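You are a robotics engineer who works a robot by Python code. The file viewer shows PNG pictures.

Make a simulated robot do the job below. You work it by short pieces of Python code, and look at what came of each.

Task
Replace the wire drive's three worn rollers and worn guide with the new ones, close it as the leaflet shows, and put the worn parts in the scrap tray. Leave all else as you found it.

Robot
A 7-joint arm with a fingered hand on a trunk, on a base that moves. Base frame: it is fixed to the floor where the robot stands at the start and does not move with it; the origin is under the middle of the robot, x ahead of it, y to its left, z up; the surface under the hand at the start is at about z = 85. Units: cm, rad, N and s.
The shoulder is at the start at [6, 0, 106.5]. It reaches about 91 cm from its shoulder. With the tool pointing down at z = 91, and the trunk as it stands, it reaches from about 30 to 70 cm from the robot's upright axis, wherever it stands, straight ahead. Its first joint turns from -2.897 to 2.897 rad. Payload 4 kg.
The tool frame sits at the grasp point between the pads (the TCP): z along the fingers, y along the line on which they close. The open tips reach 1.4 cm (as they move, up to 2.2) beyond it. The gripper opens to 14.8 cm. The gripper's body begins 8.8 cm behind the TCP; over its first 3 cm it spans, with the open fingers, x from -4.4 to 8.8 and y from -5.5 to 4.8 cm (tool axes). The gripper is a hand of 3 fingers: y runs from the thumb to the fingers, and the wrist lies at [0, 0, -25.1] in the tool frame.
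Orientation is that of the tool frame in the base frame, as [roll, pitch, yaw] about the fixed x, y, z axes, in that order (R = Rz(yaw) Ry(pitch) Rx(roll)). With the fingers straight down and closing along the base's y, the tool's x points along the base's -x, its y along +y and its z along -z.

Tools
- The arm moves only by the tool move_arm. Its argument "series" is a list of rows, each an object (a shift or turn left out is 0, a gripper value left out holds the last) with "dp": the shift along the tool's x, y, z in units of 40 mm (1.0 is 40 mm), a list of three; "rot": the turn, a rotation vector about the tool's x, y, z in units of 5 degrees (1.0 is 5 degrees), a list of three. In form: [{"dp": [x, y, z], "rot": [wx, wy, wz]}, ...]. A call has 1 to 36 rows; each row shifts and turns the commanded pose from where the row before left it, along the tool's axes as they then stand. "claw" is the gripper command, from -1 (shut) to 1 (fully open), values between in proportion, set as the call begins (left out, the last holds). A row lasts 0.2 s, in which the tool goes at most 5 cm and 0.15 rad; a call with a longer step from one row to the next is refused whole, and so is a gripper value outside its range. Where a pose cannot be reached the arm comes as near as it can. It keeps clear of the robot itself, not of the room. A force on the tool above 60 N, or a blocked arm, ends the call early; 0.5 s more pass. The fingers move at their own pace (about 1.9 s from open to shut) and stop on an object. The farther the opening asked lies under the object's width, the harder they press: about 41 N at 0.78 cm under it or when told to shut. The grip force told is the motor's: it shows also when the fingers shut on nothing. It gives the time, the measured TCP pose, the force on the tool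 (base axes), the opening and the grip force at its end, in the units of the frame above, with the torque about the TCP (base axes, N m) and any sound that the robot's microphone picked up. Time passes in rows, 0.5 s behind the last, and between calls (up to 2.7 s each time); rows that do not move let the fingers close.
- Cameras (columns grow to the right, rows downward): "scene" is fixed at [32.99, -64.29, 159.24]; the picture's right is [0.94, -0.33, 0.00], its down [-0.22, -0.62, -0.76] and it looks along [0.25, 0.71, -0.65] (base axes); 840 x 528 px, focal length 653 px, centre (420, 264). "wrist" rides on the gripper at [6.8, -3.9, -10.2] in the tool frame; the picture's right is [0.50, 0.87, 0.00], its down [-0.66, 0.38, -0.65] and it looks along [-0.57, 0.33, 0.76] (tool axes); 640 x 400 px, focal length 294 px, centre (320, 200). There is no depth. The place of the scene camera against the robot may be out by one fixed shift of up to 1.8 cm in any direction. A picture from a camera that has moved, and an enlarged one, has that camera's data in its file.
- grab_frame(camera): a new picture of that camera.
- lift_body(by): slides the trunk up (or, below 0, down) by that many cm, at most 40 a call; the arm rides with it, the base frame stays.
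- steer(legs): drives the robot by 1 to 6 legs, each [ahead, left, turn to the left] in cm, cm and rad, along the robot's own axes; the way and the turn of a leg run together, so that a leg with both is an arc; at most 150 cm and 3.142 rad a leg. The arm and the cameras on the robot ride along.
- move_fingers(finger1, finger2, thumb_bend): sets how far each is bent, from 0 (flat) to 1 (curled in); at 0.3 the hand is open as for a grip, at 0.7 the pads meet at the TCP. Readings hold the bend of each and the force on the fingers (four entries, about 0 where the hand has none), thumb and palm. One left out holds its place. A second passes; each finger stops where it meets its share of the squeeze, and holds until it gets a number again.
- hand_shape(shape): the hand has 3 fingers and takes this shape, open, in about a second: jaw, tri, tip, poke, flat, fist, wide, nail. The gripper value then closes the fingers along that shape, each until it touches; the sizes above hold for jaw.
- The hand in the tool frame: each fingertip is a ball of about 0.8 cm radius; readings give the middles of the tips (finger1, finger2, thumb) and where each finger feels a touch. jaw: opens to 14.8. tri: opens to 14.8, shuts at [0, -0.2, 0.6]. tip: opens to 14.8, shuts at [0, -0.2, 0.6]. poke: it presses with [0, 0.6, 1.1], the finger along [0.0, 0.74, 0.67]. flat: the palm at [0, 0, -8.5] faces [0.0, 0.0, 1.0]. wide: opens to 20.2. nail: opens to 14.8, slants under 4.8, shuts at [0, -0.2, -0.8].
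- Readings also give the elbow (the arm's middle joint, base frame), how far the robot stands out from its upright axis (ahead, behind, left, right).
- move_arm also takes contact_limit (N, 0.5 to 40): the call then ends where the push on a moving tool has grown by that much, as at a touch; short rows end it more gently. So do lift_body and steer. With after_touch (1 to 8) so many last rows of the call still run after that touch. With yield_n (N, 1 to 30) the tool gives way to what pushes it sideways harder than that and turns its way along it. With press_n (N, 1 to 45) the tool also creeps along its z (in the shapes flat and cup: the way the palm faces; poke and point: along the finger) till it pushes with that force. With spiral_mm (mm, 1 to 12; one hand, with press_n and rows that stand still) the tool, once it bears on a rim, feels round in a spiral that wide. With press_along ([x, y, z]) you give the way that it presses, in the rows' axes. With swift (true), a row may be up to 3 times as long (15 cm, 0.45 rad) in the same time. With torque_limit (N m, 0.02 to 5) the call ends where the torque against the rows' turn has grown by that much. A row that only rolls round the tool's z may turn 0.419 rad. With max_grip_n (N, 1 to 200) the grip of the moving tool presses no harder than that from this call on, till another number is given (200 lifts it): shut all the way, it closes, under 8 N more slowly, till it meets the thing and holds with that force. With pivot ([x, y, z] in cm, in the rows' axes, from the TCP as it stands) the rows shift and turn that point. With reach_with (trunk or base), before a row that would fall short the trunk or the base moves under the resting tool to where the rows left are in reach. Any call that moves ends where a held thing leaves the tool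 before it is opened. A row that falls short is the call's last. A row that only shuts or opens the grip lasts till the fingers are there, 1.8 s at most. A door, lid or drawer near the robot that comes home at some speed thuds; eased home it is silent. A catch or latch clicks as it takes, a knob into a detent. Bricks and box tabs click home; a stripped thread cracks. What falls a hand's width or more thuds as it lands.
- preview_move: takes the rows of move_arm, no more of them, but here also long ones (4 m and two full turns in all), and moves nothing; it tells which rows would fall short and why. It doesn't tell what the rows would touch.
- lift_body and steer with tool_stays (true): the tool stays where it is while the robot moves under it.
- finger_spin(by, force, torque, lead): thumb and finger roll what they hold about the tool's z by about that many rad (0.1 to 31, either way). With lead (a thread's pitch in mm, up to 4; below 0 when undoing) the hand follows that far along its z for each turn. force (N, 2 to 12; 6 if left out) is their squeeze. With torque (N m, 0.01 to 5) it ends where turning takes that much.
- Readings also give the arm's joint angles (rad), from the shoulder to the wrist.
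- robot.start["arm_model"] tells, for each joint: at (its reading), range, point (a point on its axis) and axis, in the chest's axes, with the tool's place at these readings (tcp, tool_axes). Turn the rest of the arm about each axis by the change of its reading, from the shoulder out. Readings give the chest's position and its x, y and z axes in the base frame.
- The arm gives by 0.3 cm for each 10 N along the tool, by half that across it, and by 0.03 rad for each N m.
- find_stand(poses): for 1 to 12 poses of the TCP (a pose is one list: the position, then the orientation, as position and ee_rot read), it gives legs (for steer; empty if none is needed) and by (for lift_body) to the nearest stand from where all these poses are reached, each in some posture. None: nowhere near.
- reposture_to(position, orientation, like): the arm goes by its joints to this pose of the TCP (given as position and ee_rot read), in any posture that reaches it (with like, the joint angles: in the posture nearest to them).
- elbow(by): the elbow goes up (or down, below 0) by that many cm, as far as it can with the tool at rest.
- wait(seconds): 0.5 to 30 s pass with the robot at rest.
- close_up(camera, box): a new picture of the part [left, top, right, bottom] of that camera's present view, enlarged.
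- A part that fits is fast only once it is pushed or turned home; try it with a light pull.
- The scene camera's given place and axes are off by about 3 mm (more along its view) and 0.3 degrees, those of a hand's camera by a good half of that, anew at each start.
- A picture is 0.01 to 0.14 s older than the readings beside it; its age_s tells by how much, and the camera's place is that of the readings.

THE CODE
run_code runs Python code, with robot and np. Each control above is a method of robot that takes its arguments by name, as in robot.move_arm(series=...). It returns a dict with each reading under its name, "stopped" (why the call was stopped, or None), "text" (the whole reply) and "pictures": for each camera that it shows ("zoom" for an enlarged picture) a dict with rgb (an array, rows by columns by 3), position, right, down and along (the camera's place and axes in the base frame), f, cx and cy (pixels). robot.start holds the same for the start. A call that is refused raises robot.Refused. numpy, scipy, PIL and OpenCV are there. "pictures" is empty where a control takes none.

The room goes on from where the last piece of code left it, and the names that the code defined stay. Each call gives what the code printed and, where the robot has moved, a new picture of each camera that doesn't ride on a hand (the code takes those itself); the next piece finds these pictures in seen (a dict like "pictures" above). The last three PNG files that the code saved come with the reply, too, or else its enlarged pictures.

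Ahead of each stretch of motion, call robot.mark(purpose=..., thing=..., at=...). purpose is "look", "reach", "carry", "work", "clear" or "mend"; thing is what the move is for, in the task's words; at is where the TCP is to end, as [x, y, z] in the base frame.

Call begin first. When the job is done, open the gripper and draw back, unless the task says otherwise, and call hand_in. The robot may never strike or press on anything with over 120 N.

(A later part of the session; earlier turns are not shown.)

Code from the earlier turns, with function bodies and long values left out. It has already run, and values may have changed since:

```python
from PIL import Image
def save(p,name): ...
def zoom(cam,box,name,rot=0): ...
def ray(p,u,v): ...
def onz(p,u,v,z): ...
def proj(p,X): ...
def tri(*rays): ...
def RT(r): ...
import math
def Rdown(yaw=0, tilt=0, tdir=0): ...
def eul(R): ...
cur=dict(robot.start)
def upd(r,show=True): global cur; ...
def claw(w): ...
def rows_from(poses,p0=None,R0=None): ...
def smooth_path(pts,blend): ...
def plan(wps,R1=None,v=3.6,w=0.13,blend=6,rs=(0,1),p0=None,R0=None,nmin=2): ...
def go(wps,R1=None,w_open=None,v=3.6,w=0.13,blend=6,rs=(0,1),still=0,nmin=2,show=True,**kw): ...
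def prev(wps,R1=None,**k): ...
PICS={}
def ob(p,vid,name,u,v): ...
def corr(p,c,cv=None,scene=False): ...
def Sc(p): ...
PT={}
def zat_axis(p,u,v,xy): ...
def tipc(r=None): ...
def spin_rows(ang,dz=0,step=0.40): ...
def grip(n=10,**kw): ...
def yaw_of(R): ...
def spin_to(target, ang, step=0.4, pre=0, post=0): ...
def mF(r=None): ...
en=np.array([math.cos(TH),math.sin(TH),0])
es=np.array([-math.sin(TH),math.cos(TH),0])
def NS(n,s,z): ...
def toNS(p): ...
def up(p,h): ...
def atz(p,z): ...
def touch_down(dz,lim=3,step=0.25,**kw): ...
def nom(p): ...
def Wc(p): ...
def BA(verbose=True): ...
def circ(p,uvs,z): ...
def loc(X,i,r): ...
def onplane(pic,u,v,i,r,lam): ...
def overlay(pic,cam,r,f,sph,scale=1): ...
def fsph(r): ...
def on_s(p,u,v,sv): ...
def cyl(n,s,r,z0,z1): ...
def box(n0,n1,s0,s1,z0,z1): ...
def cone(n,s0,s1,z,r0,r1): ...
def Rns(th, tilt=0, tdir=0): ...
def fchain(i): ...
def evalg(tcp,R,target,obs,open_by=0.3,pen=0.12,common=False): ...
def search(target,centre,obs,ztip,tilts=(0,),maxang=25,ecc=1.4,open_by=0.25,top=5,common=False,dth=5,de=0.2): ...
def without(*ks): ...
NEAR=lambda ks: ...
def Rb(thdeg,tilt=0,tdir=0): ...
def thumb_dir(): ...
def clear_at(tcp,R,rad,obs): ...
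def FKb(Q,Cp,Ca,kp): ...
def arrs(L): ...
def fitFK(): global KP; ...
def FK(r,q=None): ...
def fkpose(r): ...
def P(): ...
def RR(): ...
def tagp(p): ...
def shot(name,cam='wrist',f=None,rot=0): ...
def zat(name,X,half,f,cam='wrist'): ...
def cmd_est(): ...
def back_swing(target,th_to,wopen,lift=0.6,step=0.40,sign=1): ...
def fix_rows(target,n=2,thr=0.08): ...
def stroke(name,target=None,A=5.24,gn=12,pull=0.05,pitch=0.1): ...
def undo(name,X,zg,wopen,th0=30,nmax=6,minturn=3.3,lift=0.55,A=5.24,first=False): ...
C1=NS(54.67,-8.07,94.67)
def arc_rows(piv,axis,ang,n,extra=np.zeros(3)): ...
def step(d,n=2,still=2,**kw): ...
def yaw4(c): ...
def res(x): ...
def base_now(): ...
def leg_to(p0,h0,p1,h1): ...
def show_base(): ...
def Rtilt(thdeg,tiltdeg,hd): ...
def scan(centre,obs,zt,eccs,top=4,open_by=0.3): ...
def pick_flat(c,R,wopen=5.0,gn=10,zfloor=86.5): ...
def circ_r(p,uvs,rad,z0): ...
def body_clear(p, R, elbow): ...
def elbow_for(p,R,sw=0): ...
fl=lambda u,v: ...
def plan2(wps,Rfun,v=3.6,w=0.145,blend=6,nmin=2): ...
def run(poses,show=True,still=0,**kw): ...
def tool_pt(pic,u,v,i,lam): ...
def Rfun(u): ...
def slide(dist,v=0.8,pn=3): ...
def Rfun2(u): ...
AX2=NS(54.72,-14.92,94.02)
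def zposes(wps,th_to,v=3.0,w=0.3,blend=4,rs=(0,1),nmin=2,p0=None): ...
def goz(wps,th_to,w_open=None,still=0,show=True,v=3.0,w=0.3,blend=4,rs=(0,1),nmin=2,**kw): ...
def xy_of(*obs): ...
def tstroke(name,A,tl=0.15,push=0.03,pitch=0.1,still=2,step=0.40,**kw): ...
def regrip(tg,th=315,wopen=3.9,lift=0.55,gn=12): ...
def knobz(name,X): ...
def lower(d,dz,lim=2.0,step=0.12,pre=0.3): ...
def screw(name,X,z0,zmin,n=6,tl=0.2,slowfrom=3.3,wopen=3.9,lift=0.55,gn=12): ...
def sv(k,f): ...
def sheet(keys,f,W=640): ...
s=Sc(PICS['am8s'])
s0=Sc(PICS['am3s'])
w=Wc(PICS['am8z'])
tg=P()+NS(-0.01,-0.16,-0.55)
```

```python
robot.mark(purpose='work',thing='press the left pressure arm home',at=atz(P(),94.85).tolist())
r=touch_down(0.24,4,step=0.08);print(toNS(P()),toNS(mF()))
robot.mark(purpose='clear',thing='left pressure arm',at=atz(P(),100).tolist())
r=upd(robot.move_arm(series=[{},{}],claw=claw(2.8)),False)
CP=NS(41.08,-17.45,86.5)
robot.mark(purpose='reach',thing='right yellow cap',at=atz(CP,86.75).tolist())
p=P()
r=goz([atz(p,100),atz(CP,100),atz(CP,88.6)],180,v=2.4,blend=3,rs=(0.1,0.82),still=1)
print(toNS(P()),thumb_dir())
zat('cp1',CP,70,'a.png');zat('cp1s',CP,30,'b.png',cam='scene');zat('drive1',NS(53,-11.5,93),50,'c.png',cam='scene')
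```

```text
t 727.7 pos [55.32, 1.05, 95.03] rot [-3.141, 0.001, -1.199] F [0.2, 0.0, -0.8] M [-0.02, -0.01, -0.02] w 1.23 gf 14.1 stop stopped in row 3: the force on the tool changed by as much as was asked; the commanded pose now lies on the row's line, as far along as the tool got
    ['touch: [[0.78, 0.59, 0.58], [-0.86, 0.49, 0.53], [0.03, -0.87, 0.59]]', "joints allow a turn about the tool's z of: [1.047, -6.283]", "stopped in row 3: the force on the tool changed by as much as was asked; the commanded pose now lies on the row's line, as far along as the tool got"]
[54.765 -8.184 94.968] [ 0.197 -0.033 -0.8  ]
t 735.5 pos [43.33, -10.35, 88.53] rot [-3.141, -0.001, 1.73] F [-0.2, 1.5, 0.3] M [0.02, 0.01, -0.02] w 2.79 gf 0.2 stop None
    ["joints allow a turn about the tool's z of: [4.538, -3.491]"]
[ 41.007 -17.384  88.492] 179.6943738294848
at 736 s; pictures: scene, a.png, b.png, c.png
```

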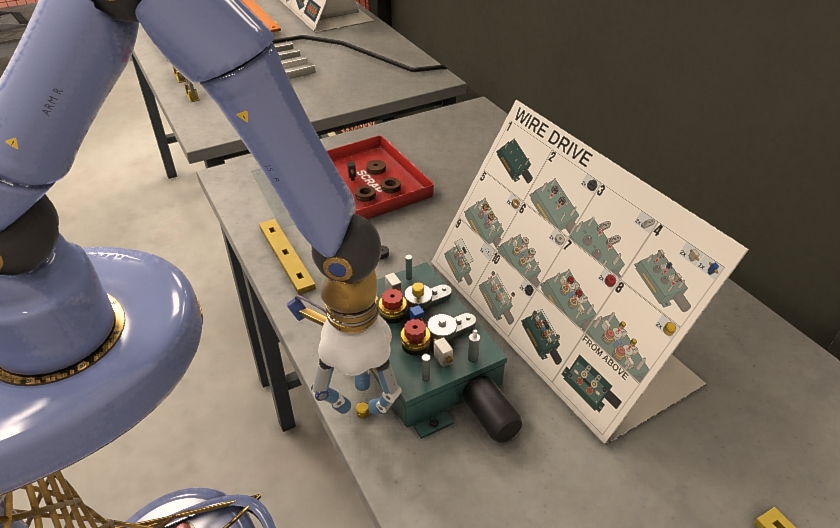

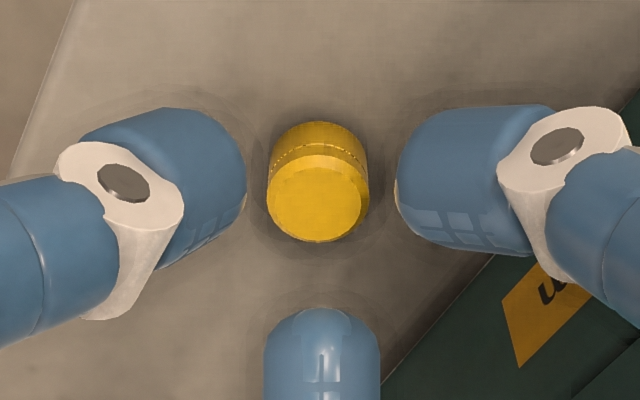

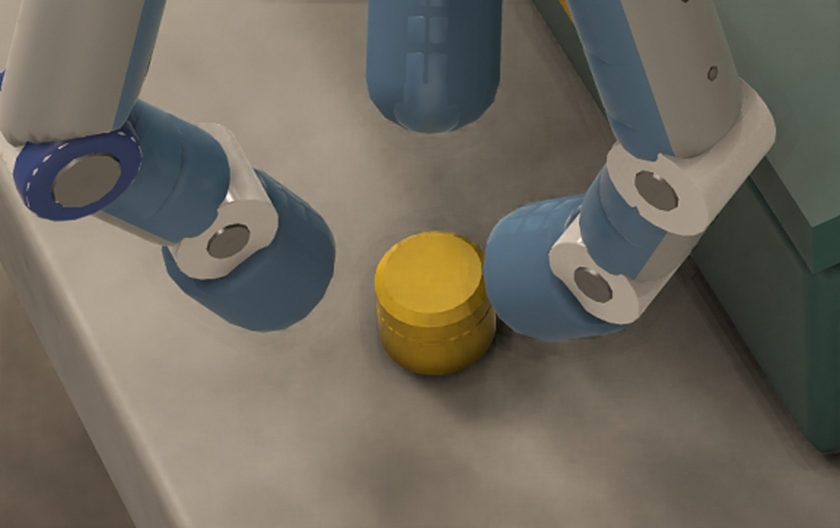

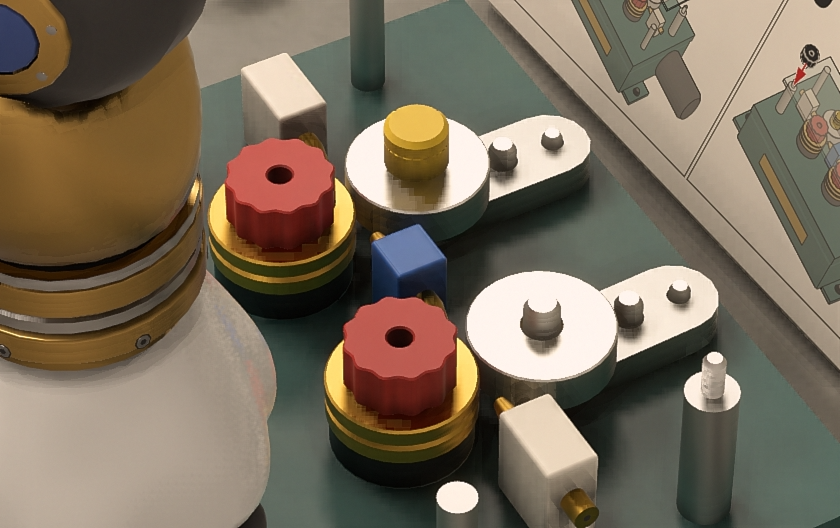

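```python
print('left cap top',toNS(zat_axis(Sc(PICS['drive1']),416,123,C1)),'orig',toNS(PT['C1']))
X,zs=xy_of((Wc(PICS['cp1']),317,204),(Sc(PICS['cp1s']),432,272));print(toNS(X),zs)
tg=atz(X,86.75)
go([atz(X,87.6),tg],Rb(180),v=0.7,blend=0.6,nmin=3,still=1,show=False)
r=upd(robot.move_arm(series=fix_rows(tg),claw=-1,max_grip_n=11))
print(toNS(P()),toNS(tipc()[0]),tipc()[1:],cur['finger forces'])
if 0.9<cur['gripper_width']<1.7:
    tg=atz(AX2,96.5)
    robot.mark(purpose='carry',thing='yellow cap onto the right axle',at=atz(tg,94.95).tolist())
    r=goz([atz(P(),99.8),atz(tg,99.8),tg],225,v=2.0,blend=2.5,rs=(0.3,0.85),still=2)
    print(toNS(P()),toNS(tg),tipc()[1:],cur['finger forces'])
zat('cp2',atz(AX2,95),60,'a.png');zat('cp2s',atz(AX2,95),25,'b.png',cam='scene')
```

```text
left cap top [54.709 -8.091 94.745] orig [54.68  -8.081 94.669]
[ 41.066 -17.624  86.494] [np.float64(86.34884597400954), np.float64(86.64005428476452)]
t 738.1 pos [43.47, -10.49, 86.83] rot [3.137, 0.001, 1.74] F [-0.4, -0.1, -0.2] M [0.01, 0.02, 0.02] w 1.4 gf 10.8 stop None
    ['mean force: [0.14, -0.32, 0.49]', 'touch: [[0.81, 0.48, 0.49], [-0.95, 0.59, 0.52], [-0.03, -0.65, 0.46]]', "joints allow a turn about the tool's z of: [4.538, -3.491]"]
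[ 41.104 -17.573  86.757] [ 41.243 -17.6    86.241] (array([-0.027,  0.137]), np.float64(1.3672176910231677)) [10.4, 10.5, 0.0, 0.1, 10.3, 0.1]
t 742.1 pos [56.47, -5.53, 96.59] rot [3.14, 0.0, 2.522] F [0.0, -0.6, -0.2] M [0.02, 0.01, -0.03] w 1.41 gf 10.5 stop None
    ['mean force: [0.3, 0.34, -0.21]', 'touch: [[0.83, 0.56, 0.54], [-0.79, 0.52, 0.45], [0.01, -0.71, 0.48]]', "joints allow a turn about the tool's z of: [4.887, -2.618]"]
[ 54.726 -14.866  96.541] [ 54.72 -14.92  96.5 ] (array([0.014, 0.165]), np.float64(1.3945515329625944)) [10.7, 10.8, 0.0, 0.1, 8.9, 0.1]
at 742 s; pictures: scene, a.png, b.png
```

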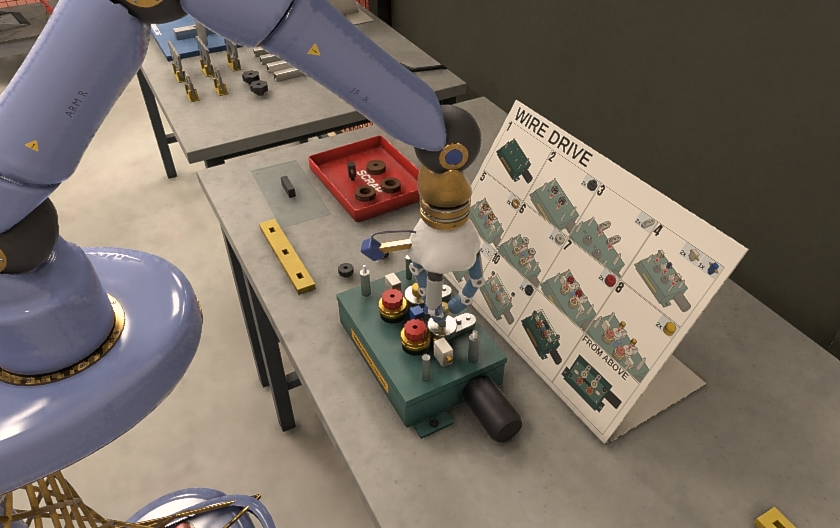

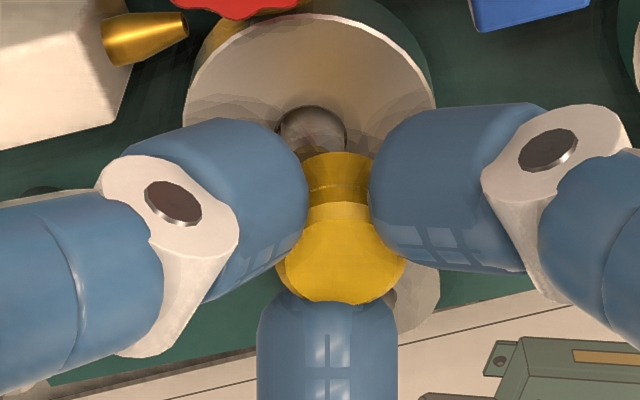

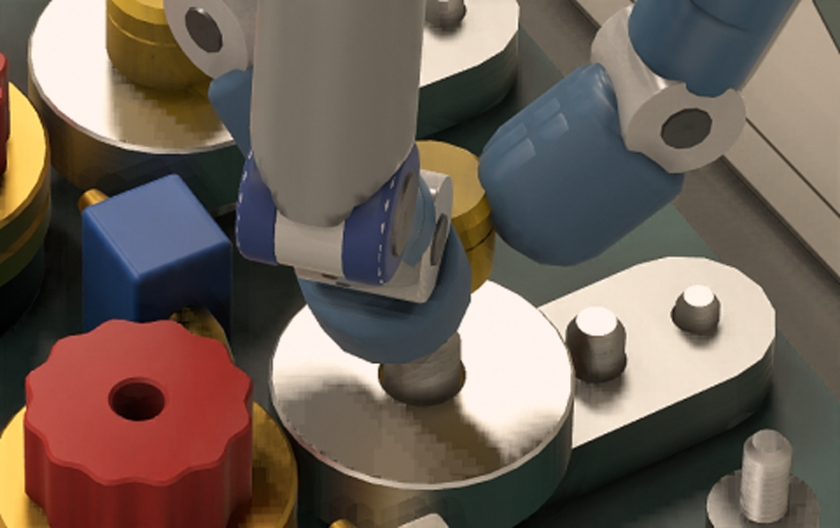

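```python
w=Wc(PICS['cp2']);s=Sc(PICS['cp2s'])
o,dd=ray(s,494,230);dist=np.linalg.norm(atz(AX2,95.6)-o);rp=0.9*PICS['cp2s']['f']/dist;print(rp)
Bt,zb=xy_of((w,340,260),(s,494-rp,230));Bb,_=xy_of((w,337,195),(s,494-rp,230));S,zs=xy_of((w,312,135),(s,422,372))
print(toNS(Bt),toNS(Bb),toNS(S),zs,toNS(S-Bt),toNS(S-Bb))
print('wrist only',toNS(onz(w,340,260,P()[2]-0.22)),toNS(onz(w,312,133,93.2)))
d=S-(Bt+Bb)/2;d[2]=0
tg=atz(P()+d,96.0)
go([tg],Rb(225),v=0.3,nmin=3,still=2)
print(toNS(P()),toNS(tg))
zat('cp3',atz(AX2,95),60,'a.png');zat('cp3s',atz(AX2,95),25,'b.png',cam='scene')
```

```text
70.04497529108623
[ 54.818 -14.715  95.929] [ 54.806 -14.735  95.17 ] [ 54.638 -15.075  93.27 ] [np.float64(93.17207283662705), np.float64(93.36776512689087)] [-0.18  -0.36  -2.659] [-0.168 -0.34  -1.9  ]
wrist only [ 54.795 -14.709  96.321] [ 54.589 -15.062  93.2  ]
t 743.4 pos [56.33, -6.18, 96.0] rot [3.14, 0.0, 2.522] F [0.2, -0.3, -0.1] M [0.06, -0.02, 0.03] w 1.38 gf 10.5 stop None
    ['mean force: [-0.04, -0.29, 0.16]', 'touch: [[0.78, 0.64, 0.55], [-0.85, 0.43, 0.5], [0.05, -0.67, 0.53]]', "joints allow a turn about the tool's z of: [4.887, -2.618]"]
[ 54.533 -15.359  95.973] [ 54.552 -15.216  96.   ]
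at 743 s; pictures: scene, a.png, b.png
```

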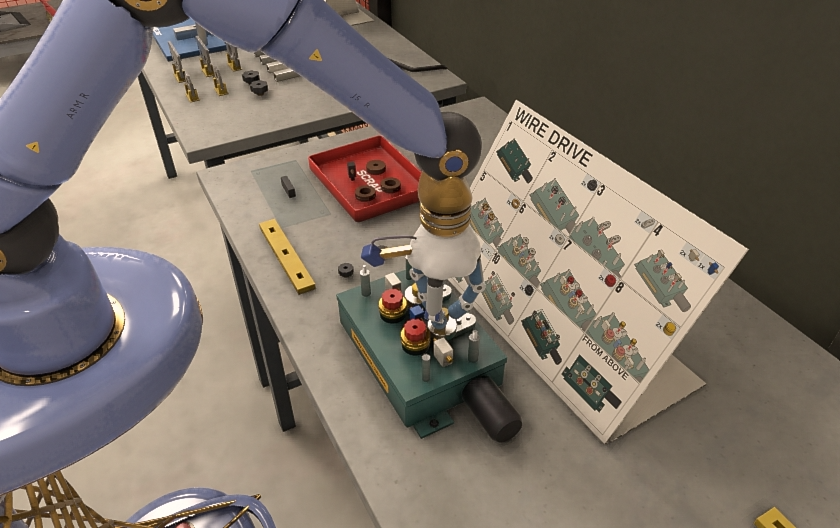

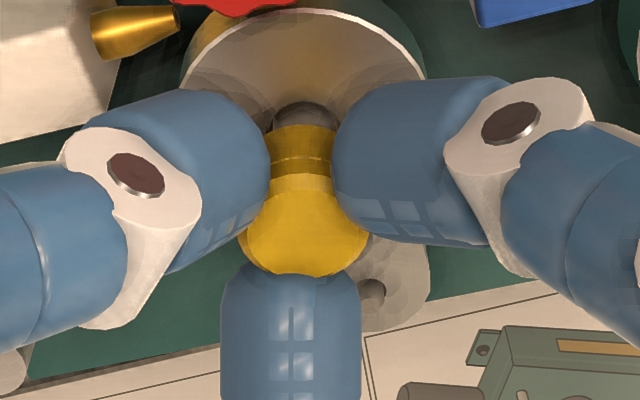

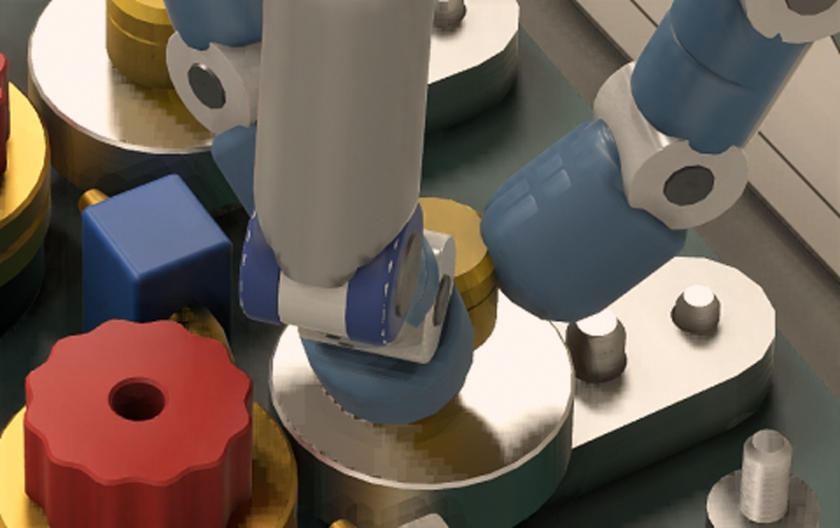

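```python
w=Wc(PICS['cp3']);s=Sc(PICS['cp3s'])
Bt,zb=xy_of((w,304,233),(s,497-rp,290));Bb,_=xy_of((w,301.5,170),(s,497-rp,290));S,zs=xy_of((w,305,131),(s,422,372))
print(toNS(Bt),toNS(Bb),toNS(S),zs,toNS(S-Bt),toNS(S-Bb))
d=S-(Bt+Bb)/2;d[2]=0
robot.mark(purpose='work',thing='press the yellow cap onto the right axle',at=atz(P(),94.95).tolist())
r=lower(d,1.15,lim=4,step=0.1,pre=0.1)
zat('cp4',atz(AX2,95),60,'a.png');zat('cp4s',atz(AX2,95),25,'b.png',cam='scene')
```

```text
[ 54.612 -15.176  95.384] [ 54.603 -15.189  94.649] [ 54.609 -15.123  93.338] [np.float64(93.24986413131724), np.float64(93.4257340981136)] [-0.002  0.053 -2.047] [ 0.006  0.066 -1.311]
P [ 54.617 -15.198  95.042] c [ 54.727 -15.082  94.526] F [-0.164  0.23   2.9  ] M [ 0.008 -0.012  0.02 ] w 1.38 [[1.27, 0.73, 0.5], [-1.29, 0.66, 0.57], [0.01, -1.23, 0.48]] None
at 746 s; pictures: scene, a.png, b.png
```

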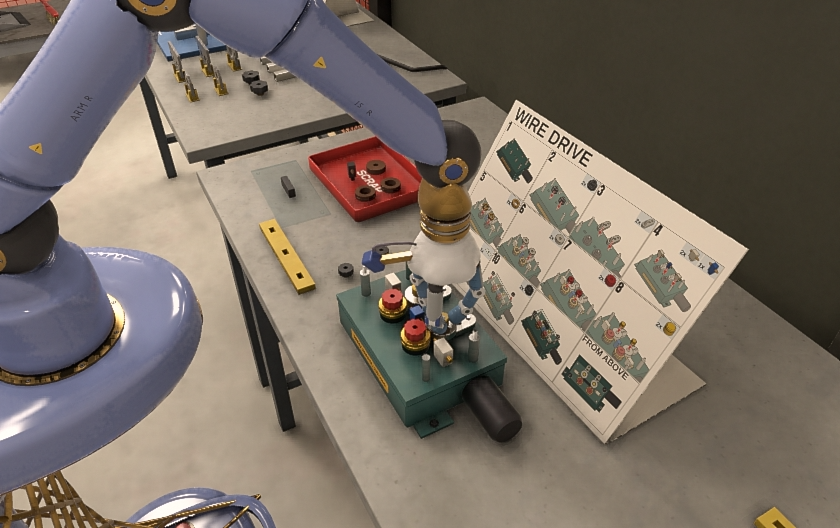

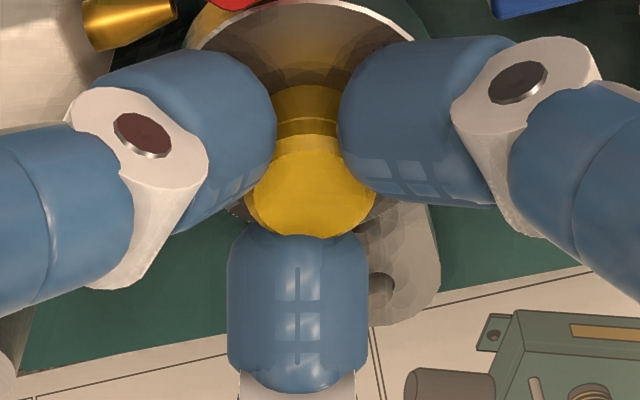

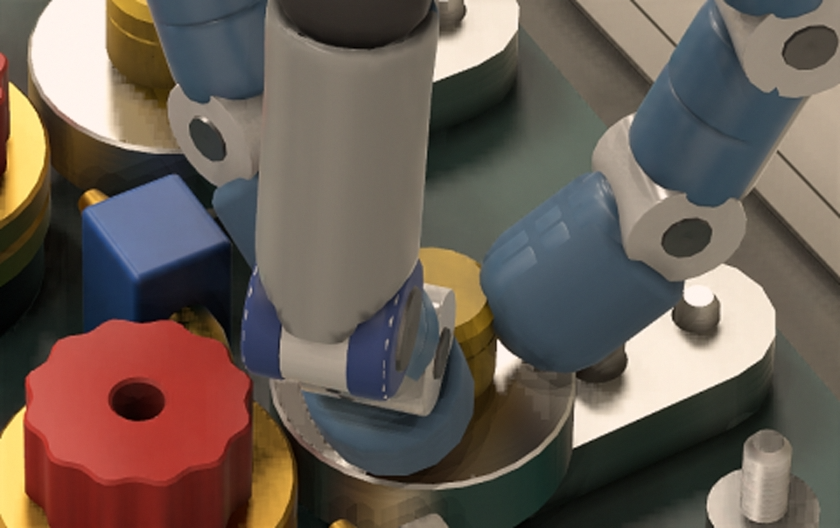

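```python
s=Sc(PICS['cp4s'])
vd=np.r_[ (AX2-np.array(s['position']))[:2],0];vd/=np.linalg.norm(vd)
def captop(name,u,v): return zat_axis(Sc(PICS[name]),u,v,AX2+vd*0.72)[2]
print('top now',captop('cp4s',424,248), 'left ref',zat_axis(Sc(PICS['drive1']),416,104.5,C1+vd*0.72)[2])
r=touch_down(0.5,9,step=0.07);print(toNS(P()),toNS(mF()),cur['fingertips'],cur['finger forces'])
zat('cp5',atz(AX2,95),60,'a.png');zat('cp5s',atz(AX2,95),25,'b.png',cam='scene')
```

```text
top now 94.74724018921773 left ref 94.76473784177668
t 748.0 pos [56.42, -6.01, 94.73] rot [3.14, 0.002, 2.522] F [-0.8, 0.3, 10.4] M [0.03, 0.02, 0.03] w 1.42 gf 11.1 stop None
    ['touch: [[0.81, 0.49, 0.46], [-0.79, 0.51, 0.5], [-0.05, -0.72, 0.46]]', "joints allow a turn about the tool's z of: [4.887, -2.618]", 'heard: snap']
[ 54.612 -15.229  94.76 ] [-0.74   0.428 10.4  ] [[1.27, 0.73, 0.5], [-1.29, 0.66, 0.57], [0.01, -1.23, 0.48]] [12.3, 12.3, 0.1, 0.0, 9.9, 0.0]
at 748 s; pictures: scene, a.png, b.png
```

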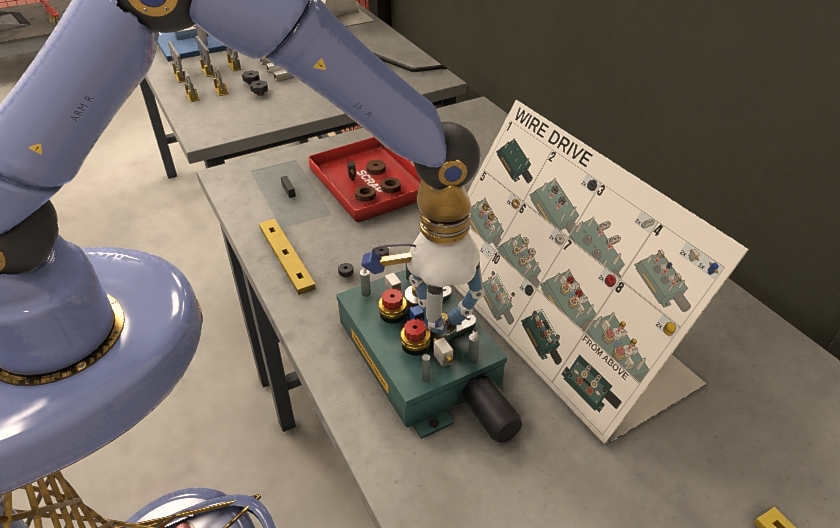

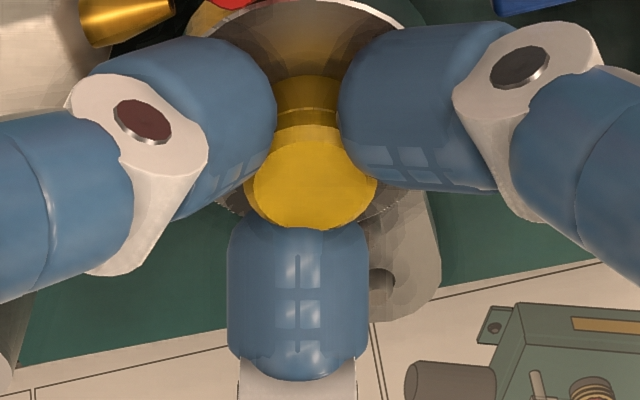

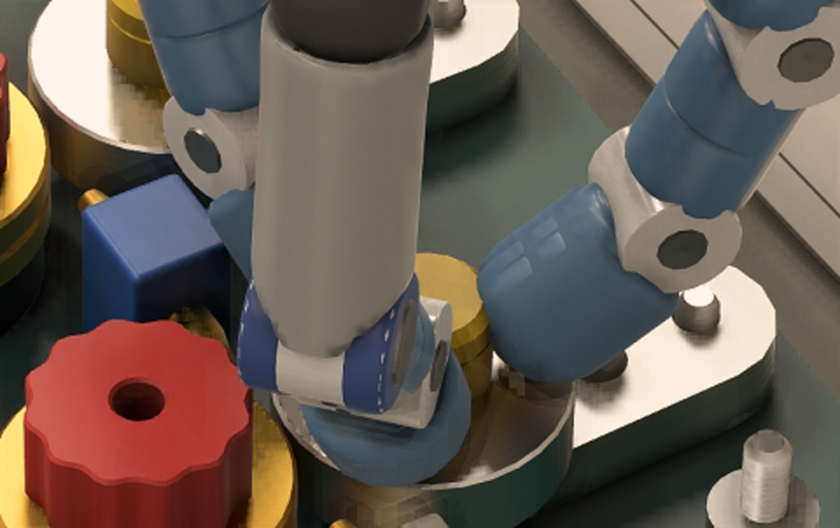

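```python
robot.mark(purpose='clear',thing='right yellow cap',at=atz(P(),101).tolist())
r=upd(robot.move_arm(series=[{'dp':[0,0,-0.32/4]},{}],claw=claw(2.8)),False)
CV=NS(50.7,37.0,87.1)
robot.mark(purpose='reach',thing='cover (by its handle)',at=atz(CV,87.3).tolist())
p=P()
r=goz([atz(p,101),atz(CV,101),atz(CV,94)],180,v=3.4,blend=4,rs=(0.08,0.7),still=1)
print(toNS(P()),thumb_dir())
shot('cv1','wrist','a.png');zat('cv1s',NS(50.7,37,86),45,'b.png',cam='scene');zat('drive2',NS(53,-11.5,93),50,'c.png',cam='scene')
```

```text
t 753.7 pos [43.7, 44.88, 93.94] rot [-3.139, 0.005, 1.738] F [-1.0, -0.5, 1.0] M [0.01, 0.02, -0.03] w 2.7 gf 0.1 stop None
    ["joints allow a turn about the tool's z of: [2.793, -4.363]"]
[50.515 36.967 93.947] 180.06368444845307
at 754 s; pictures: scene, a.png, b.png, c.png
```

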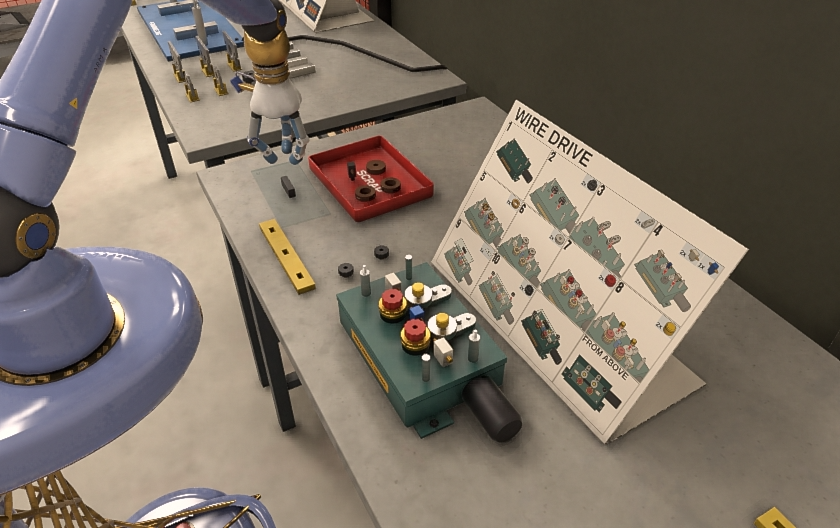

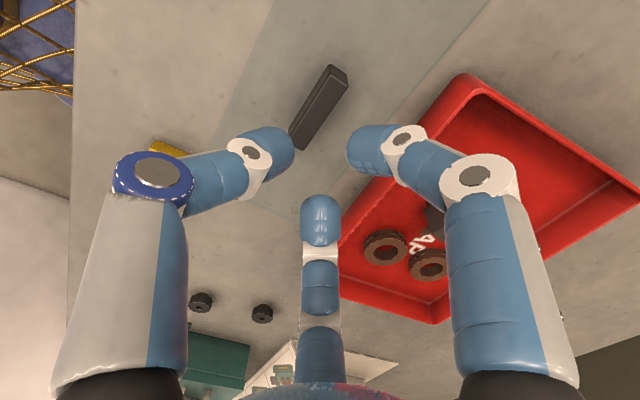

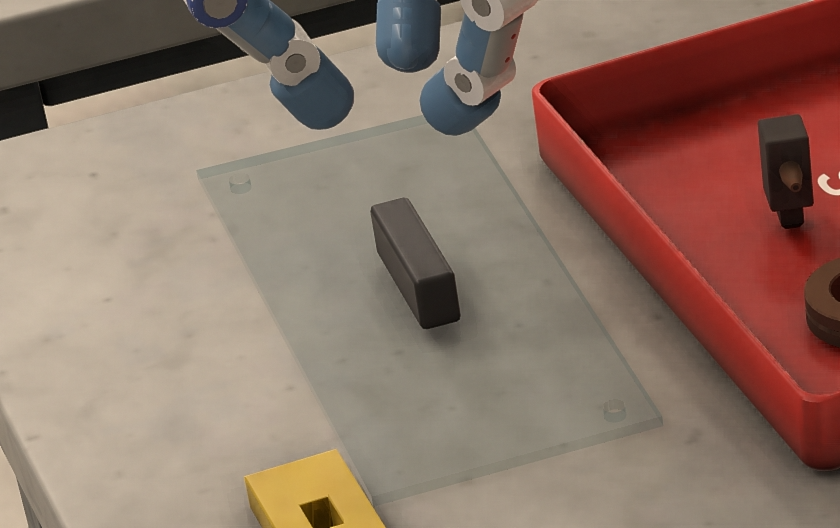

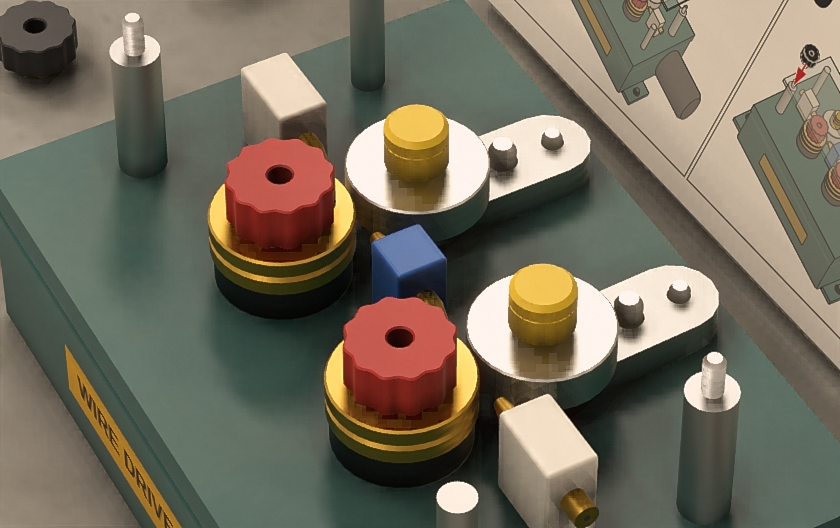

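```python
po=PICS['open_s'];print(po['f'],po['cx'],po['cy'],po['rgb'].shape)
sc=po['f']/653.0
l=420-po['cx']/sc;t=264-po['cy']/sc;box=[int(round(l)),int(round(t)),int(round(l+840/sc)),int(round(t+528/sc))];print(box)
z=tagp(robot.close_up(camera='scene',box=box)['pictures']['zoom']);PICS['closed_in']=z
a=po['rgb'].astype(float);b=z['rgb'].astype(float)
Image.fromarray(np.vstack([a,b]).astype(np.uint8)).save('a.png')
Image.fromarray(((a+b)/2).astype(np.uint8)).resize((1260,792),Image.BICUBIC).save('b.png')
ims=[np.asarray(robot.close_up(camera='scene',box=bx)['pictures']['zoom']['rgb']).astype(np.uint8) for bx in ([545,335,665,420],[620,225,740,320],[430,215,570,310],[500,290,620,375])]
H=min(i.shape[0] for i in ims);W=min(i.shape[1] for i in ims);ims=[np.asarray(Image.fromarray(i).resize((760,528))) for i in ims]
Image.fromarray(np.vstack([np.hstack(ims[:2]),np.hstack(ims[2:])])).save('c.png')
```

```text
3427.1 430.5 1.5 (528, 840, 3)
[338, 264, 498, 364]
at 754 s; pictures: a.png, b.png, c.png
```

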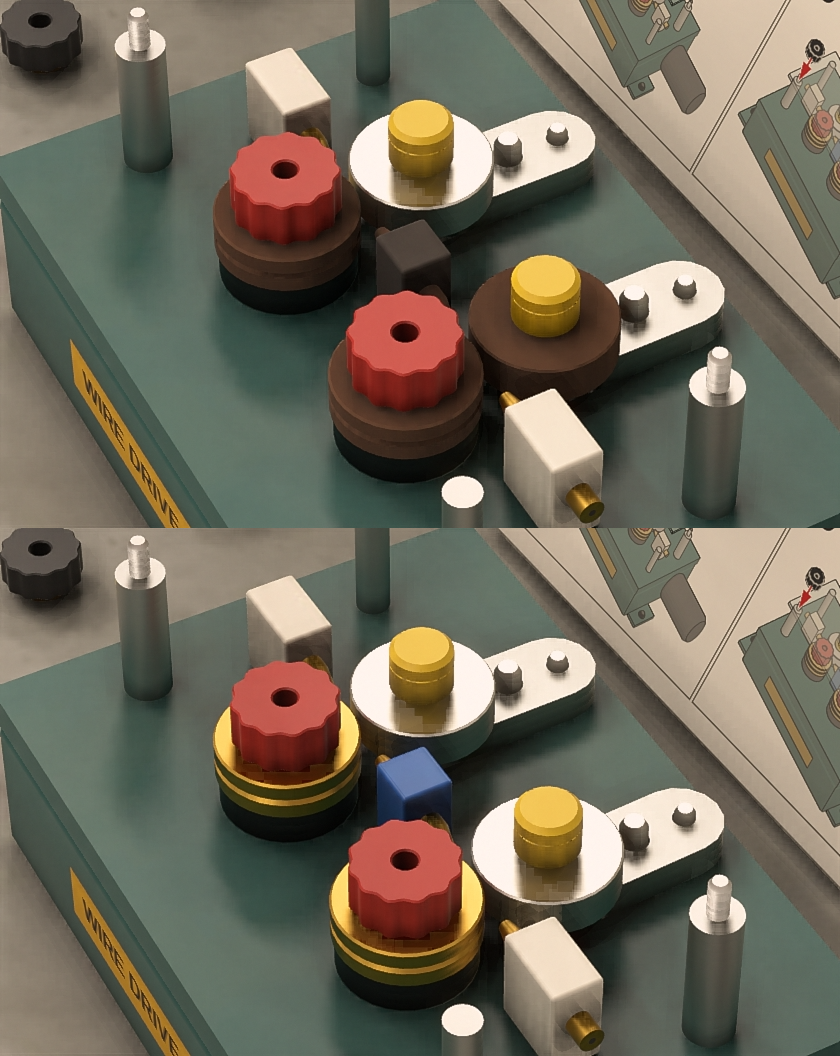

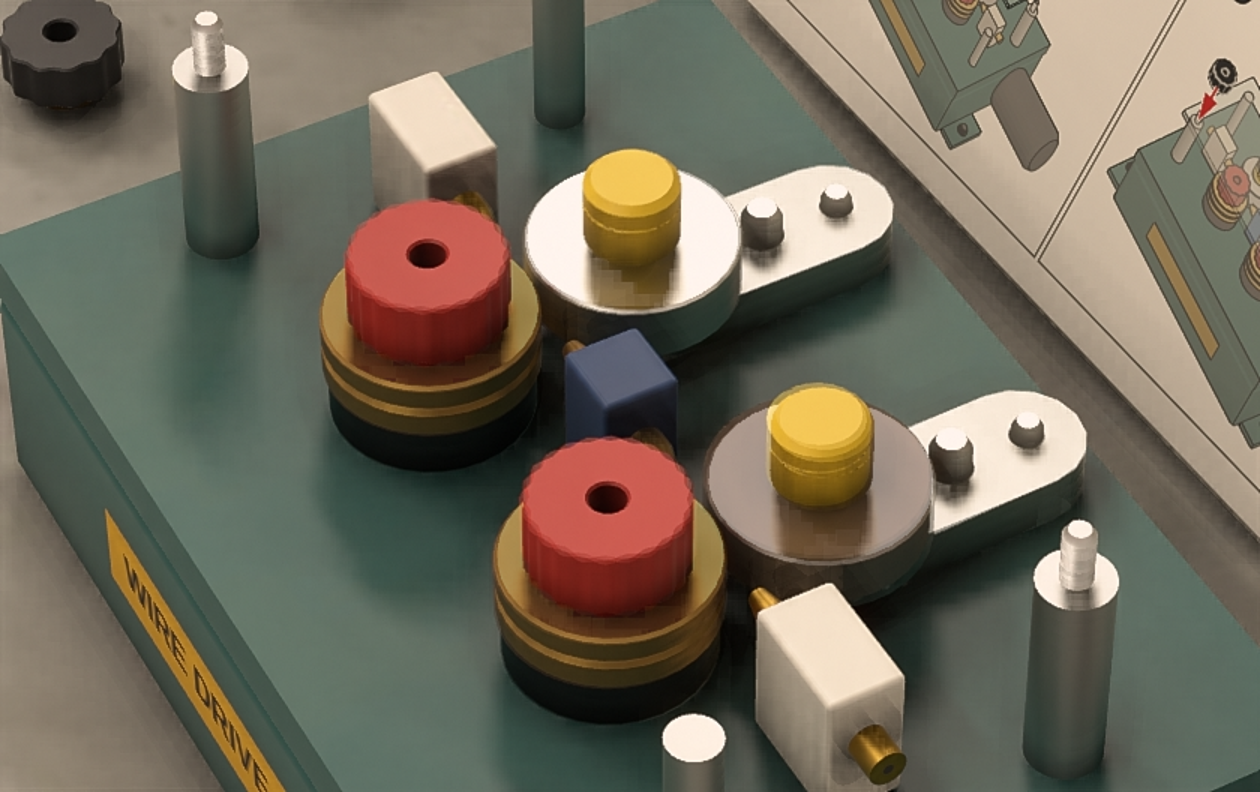

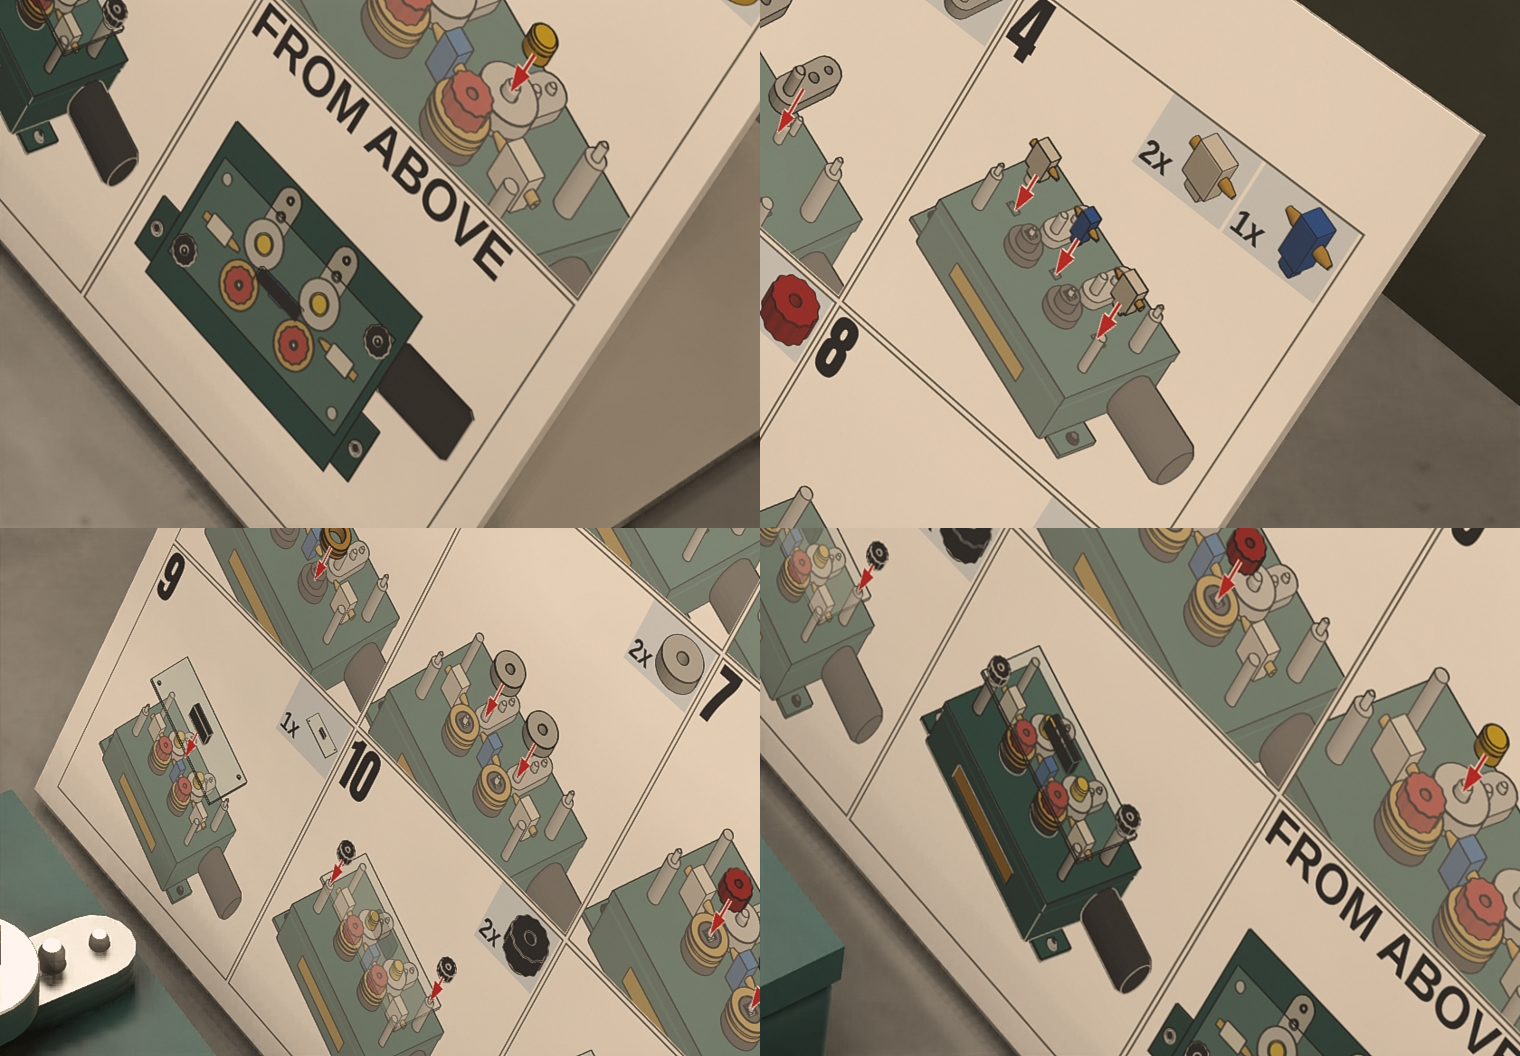

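```python
s=Sc(PICS['cv1s']);w=Wc(PICS['cv1'])
cs=[onz(s,u,v,87.25) for u,v in ((371,206),(407,198),(455,273),(417,283))]
print([toNS(c) for c in cs],toNS(np.mean(cs,0)))
h1=onz(s,240,180.5,85.35);h2=onz(s,614,407,85.35);print(toNS(h1),toNS(h2),toNS((h1+h2)/2),np.linalg.norm(h1-h2),np.linalg.norm(PT['ST1']-PT['ST2']))
def yawd(a,b): d=toNS(a-b);return math.degrees(math.atan2(d[1],d[0]))
print(yawd(h1,h2),yawd(PT['ST1'],PT['ST2']))
z=zat('cv2',NS(50.7,37,87),55,'a.png');w=Wc(z)
print([proj(w,c) for c in cs])
```

```text
[array([49.846, 39.398, 87.25 ]), array([51.071, 39.283, 87.25 ]), array([50.928, 34.309, 87.25 ]), array([49.639, 34.357, 87.25 ])] [50.371 36.837 87.25 ]
[47.129 45.983 85.35 ] [53.517 27.445 85.35 ] [50.323 36.714 85.35 ] 19.607309625366867 19.70279640137337
109.01507136841875 111.44243153528872
[array([353.924,  51.987]), array([417.158, 100.069]), array([256.523, 335.487]), array([193.685, 301.597])]
at 754 s; pictures: a.png
```

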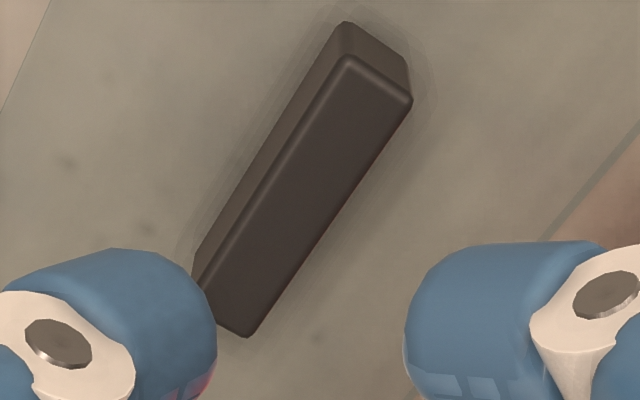

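```python
print([toNS(onz(w,u,v,87.25)) for u,v in ((346,53),(413,99),(248,338))])
HC=NS(50.32,36.78,87.25)
tg=atz(HC+0.4*en,87.2)
go([atz(tg+0.12*en,90),tg],Rb(177.7),w_open=4.0,v=1.3,blend=1.5,nmin=4,still=1)
print(toNS(P()),toNS(tg),cur['fingertips'],cur['bend'])
r=upd(robot.move_arm(series=fix_rows(tg,1),max_grip_n=14),False)
r=upd(robot.move_fingers(finger1=0.648,finger2=0.648,thumb_bend=0.72))
print(toNS(P()),cur['fingertips'],cur['finger forces'],cur['bend'])
zat('cv3',NS(50.5,36.8,87),80,'a.png');zat('cv3s',NS(50.7,37,86),45,'b.png',cam='scene')
```

```text
[array([49.75 , 39.325, 87.25 ]), array([51.006, 39.264, 87.25 ]), array([50.82 , 34.184, 87.25 ])]
t 756.0 pos [44.12, 44.7, 87.09] rot [-3.139, -0.003, 1.7] F [-0.8, 0.1, 0.4] M [0.0, 0.0, 0.0] w 3.96 gf 0.1 stop None
    ["joints allow a turn about the tool's z of: [2.793, -4.363]"]
[50.858 36.77  87.124] [50.72 36.78 87.2 ] [[2.39, 1.38, 0.63], [-2.39, 1.39, 0.6], [0.07, -2.82, 0.62]] [0.59, 0.59, 0.59]
t 757.6 pos [43.97, 44.7, 87.16] rot [-3.139, -0.003, 1.7] F [-0.5, 0.3, -0.1] M [0.01, 0.05, 0.04] w 1.56 gf 7.0 stop None
    ['mean force: [-0.36, -0.1, 0.08]', 'touch: [[1.71, 0.65, 0.68], [-1.63, 0.65, 0.61], [-0.01, -0.79, 0.68]]']
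[50.704 36.788 87.205] [[1.68, 1.11, 0.71], [-1.68, 1.26, 0.6], [-0.03, -1.28, 0.7]] [4.0, 3.2, 0.1, 0.1, 7.1, 0.0] [0.63, 0.63, 0.69]
at 758 s; pictures: scene, a.png, b.png
```

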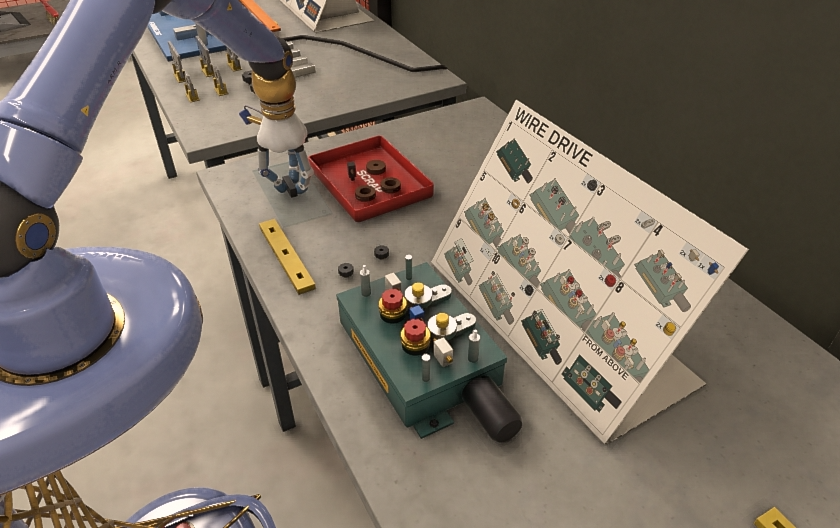

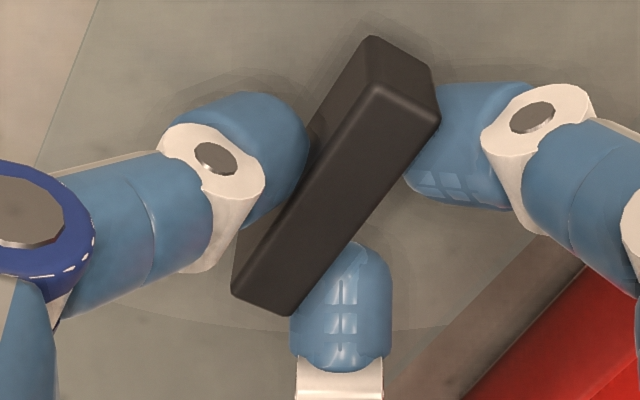

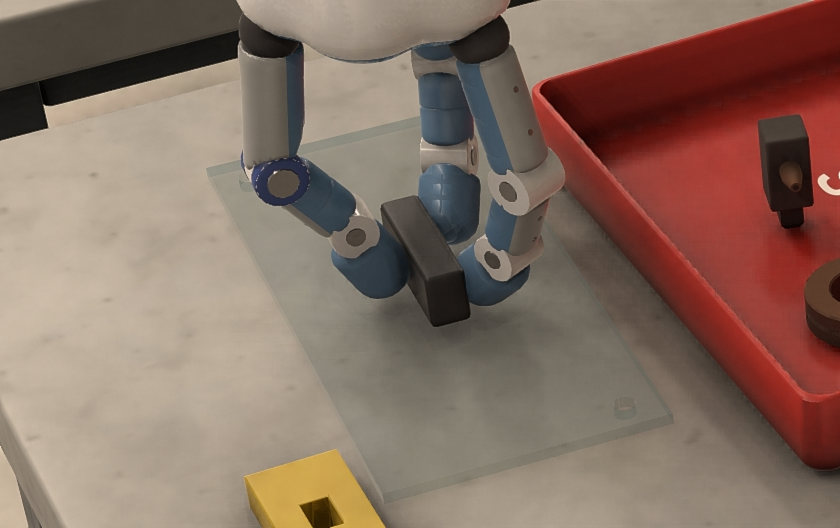

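```python
s=Sc(PICS['cv3s'])
h2=onz(s,625,405,85.35);h1=h2+(onz(Sc(PICS['cv1s']),240,180.5,85.35)-onz(Sc(PICS['cv1s']),614,407,85.35));mid=(h1+h2)/2+0.0*es
print(toNS(mid),toNS(P()))
STM=(PT['ST1']+PT['ST2'])/2
tg=atz(STM+(P()-mid),99.25);print(toNS(tg))
robot.mark(purpose='carry',thing='cover onto the drive',at=atz(tg,97.45).tolist())
r=step([0,0,1.2],n=4,still=0)
if not r['stopped'] and cur['finger forces'][4]>5:
    r=go([atz(P(),101),atz(tg,101),tg],Rb(180.1),v=2.4,blend=3.5,rs=(0.2,0.8),still=2)
print(toNS(P()),toNS(tg),thumb_dir(),cur['finger forces'])
zat('cv4a',PT['ST1'],14,'a.png',cam='scene');zat('cv4b',PT['ST2'],14,'b.png',cam='scene');shot('cv4','wrist','c.png')
```

```text
[50.674 36.646 85.35 ] [50.704 36.788 87.205]
[ 52.671 -11.318  99.25 ]
P [50.614 36.843 88.592] c [51.006 36.893 87.981] F [-0.082  0.115 -1.6  ] M [-0.02   0.003  0.01 ] w 1.52 ff [5.0, 4.9, 10.1] tips [[1.78, 0.97, 0.67], [-1.66, 0.95, 0.43], [0.06, -1.42, 0.73]] tz [0.71, 0.76, 0.83] None
t 764.9 pos [53.78, -2.61, 99.1] rot [3.137, 0.001, 1.73] F [-1.0, 0.7, -1.4] M [0.01, 0.04, 0.02] w 1.47 gf 9.7 stop None
    ['mean force: [0.38, 0.07, -1.58]', 'touch: [[1.64, 0.39, 0.66], [-1.71, 0.47, 0.72], [0.0, -0.97, 0.89]]', "joints allow a turn about the tool's z of: [4.189, -3.491]"]
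[ 52.6   -11.501  99.08 ] [ 52.671 -11.318  99.25 ] 179.56173750577943 [5.1, 4.7, 0.1, 0.1, 9.9, 0.1]
at 765 s; pictures: scene, a.png, b.png, c.png
```

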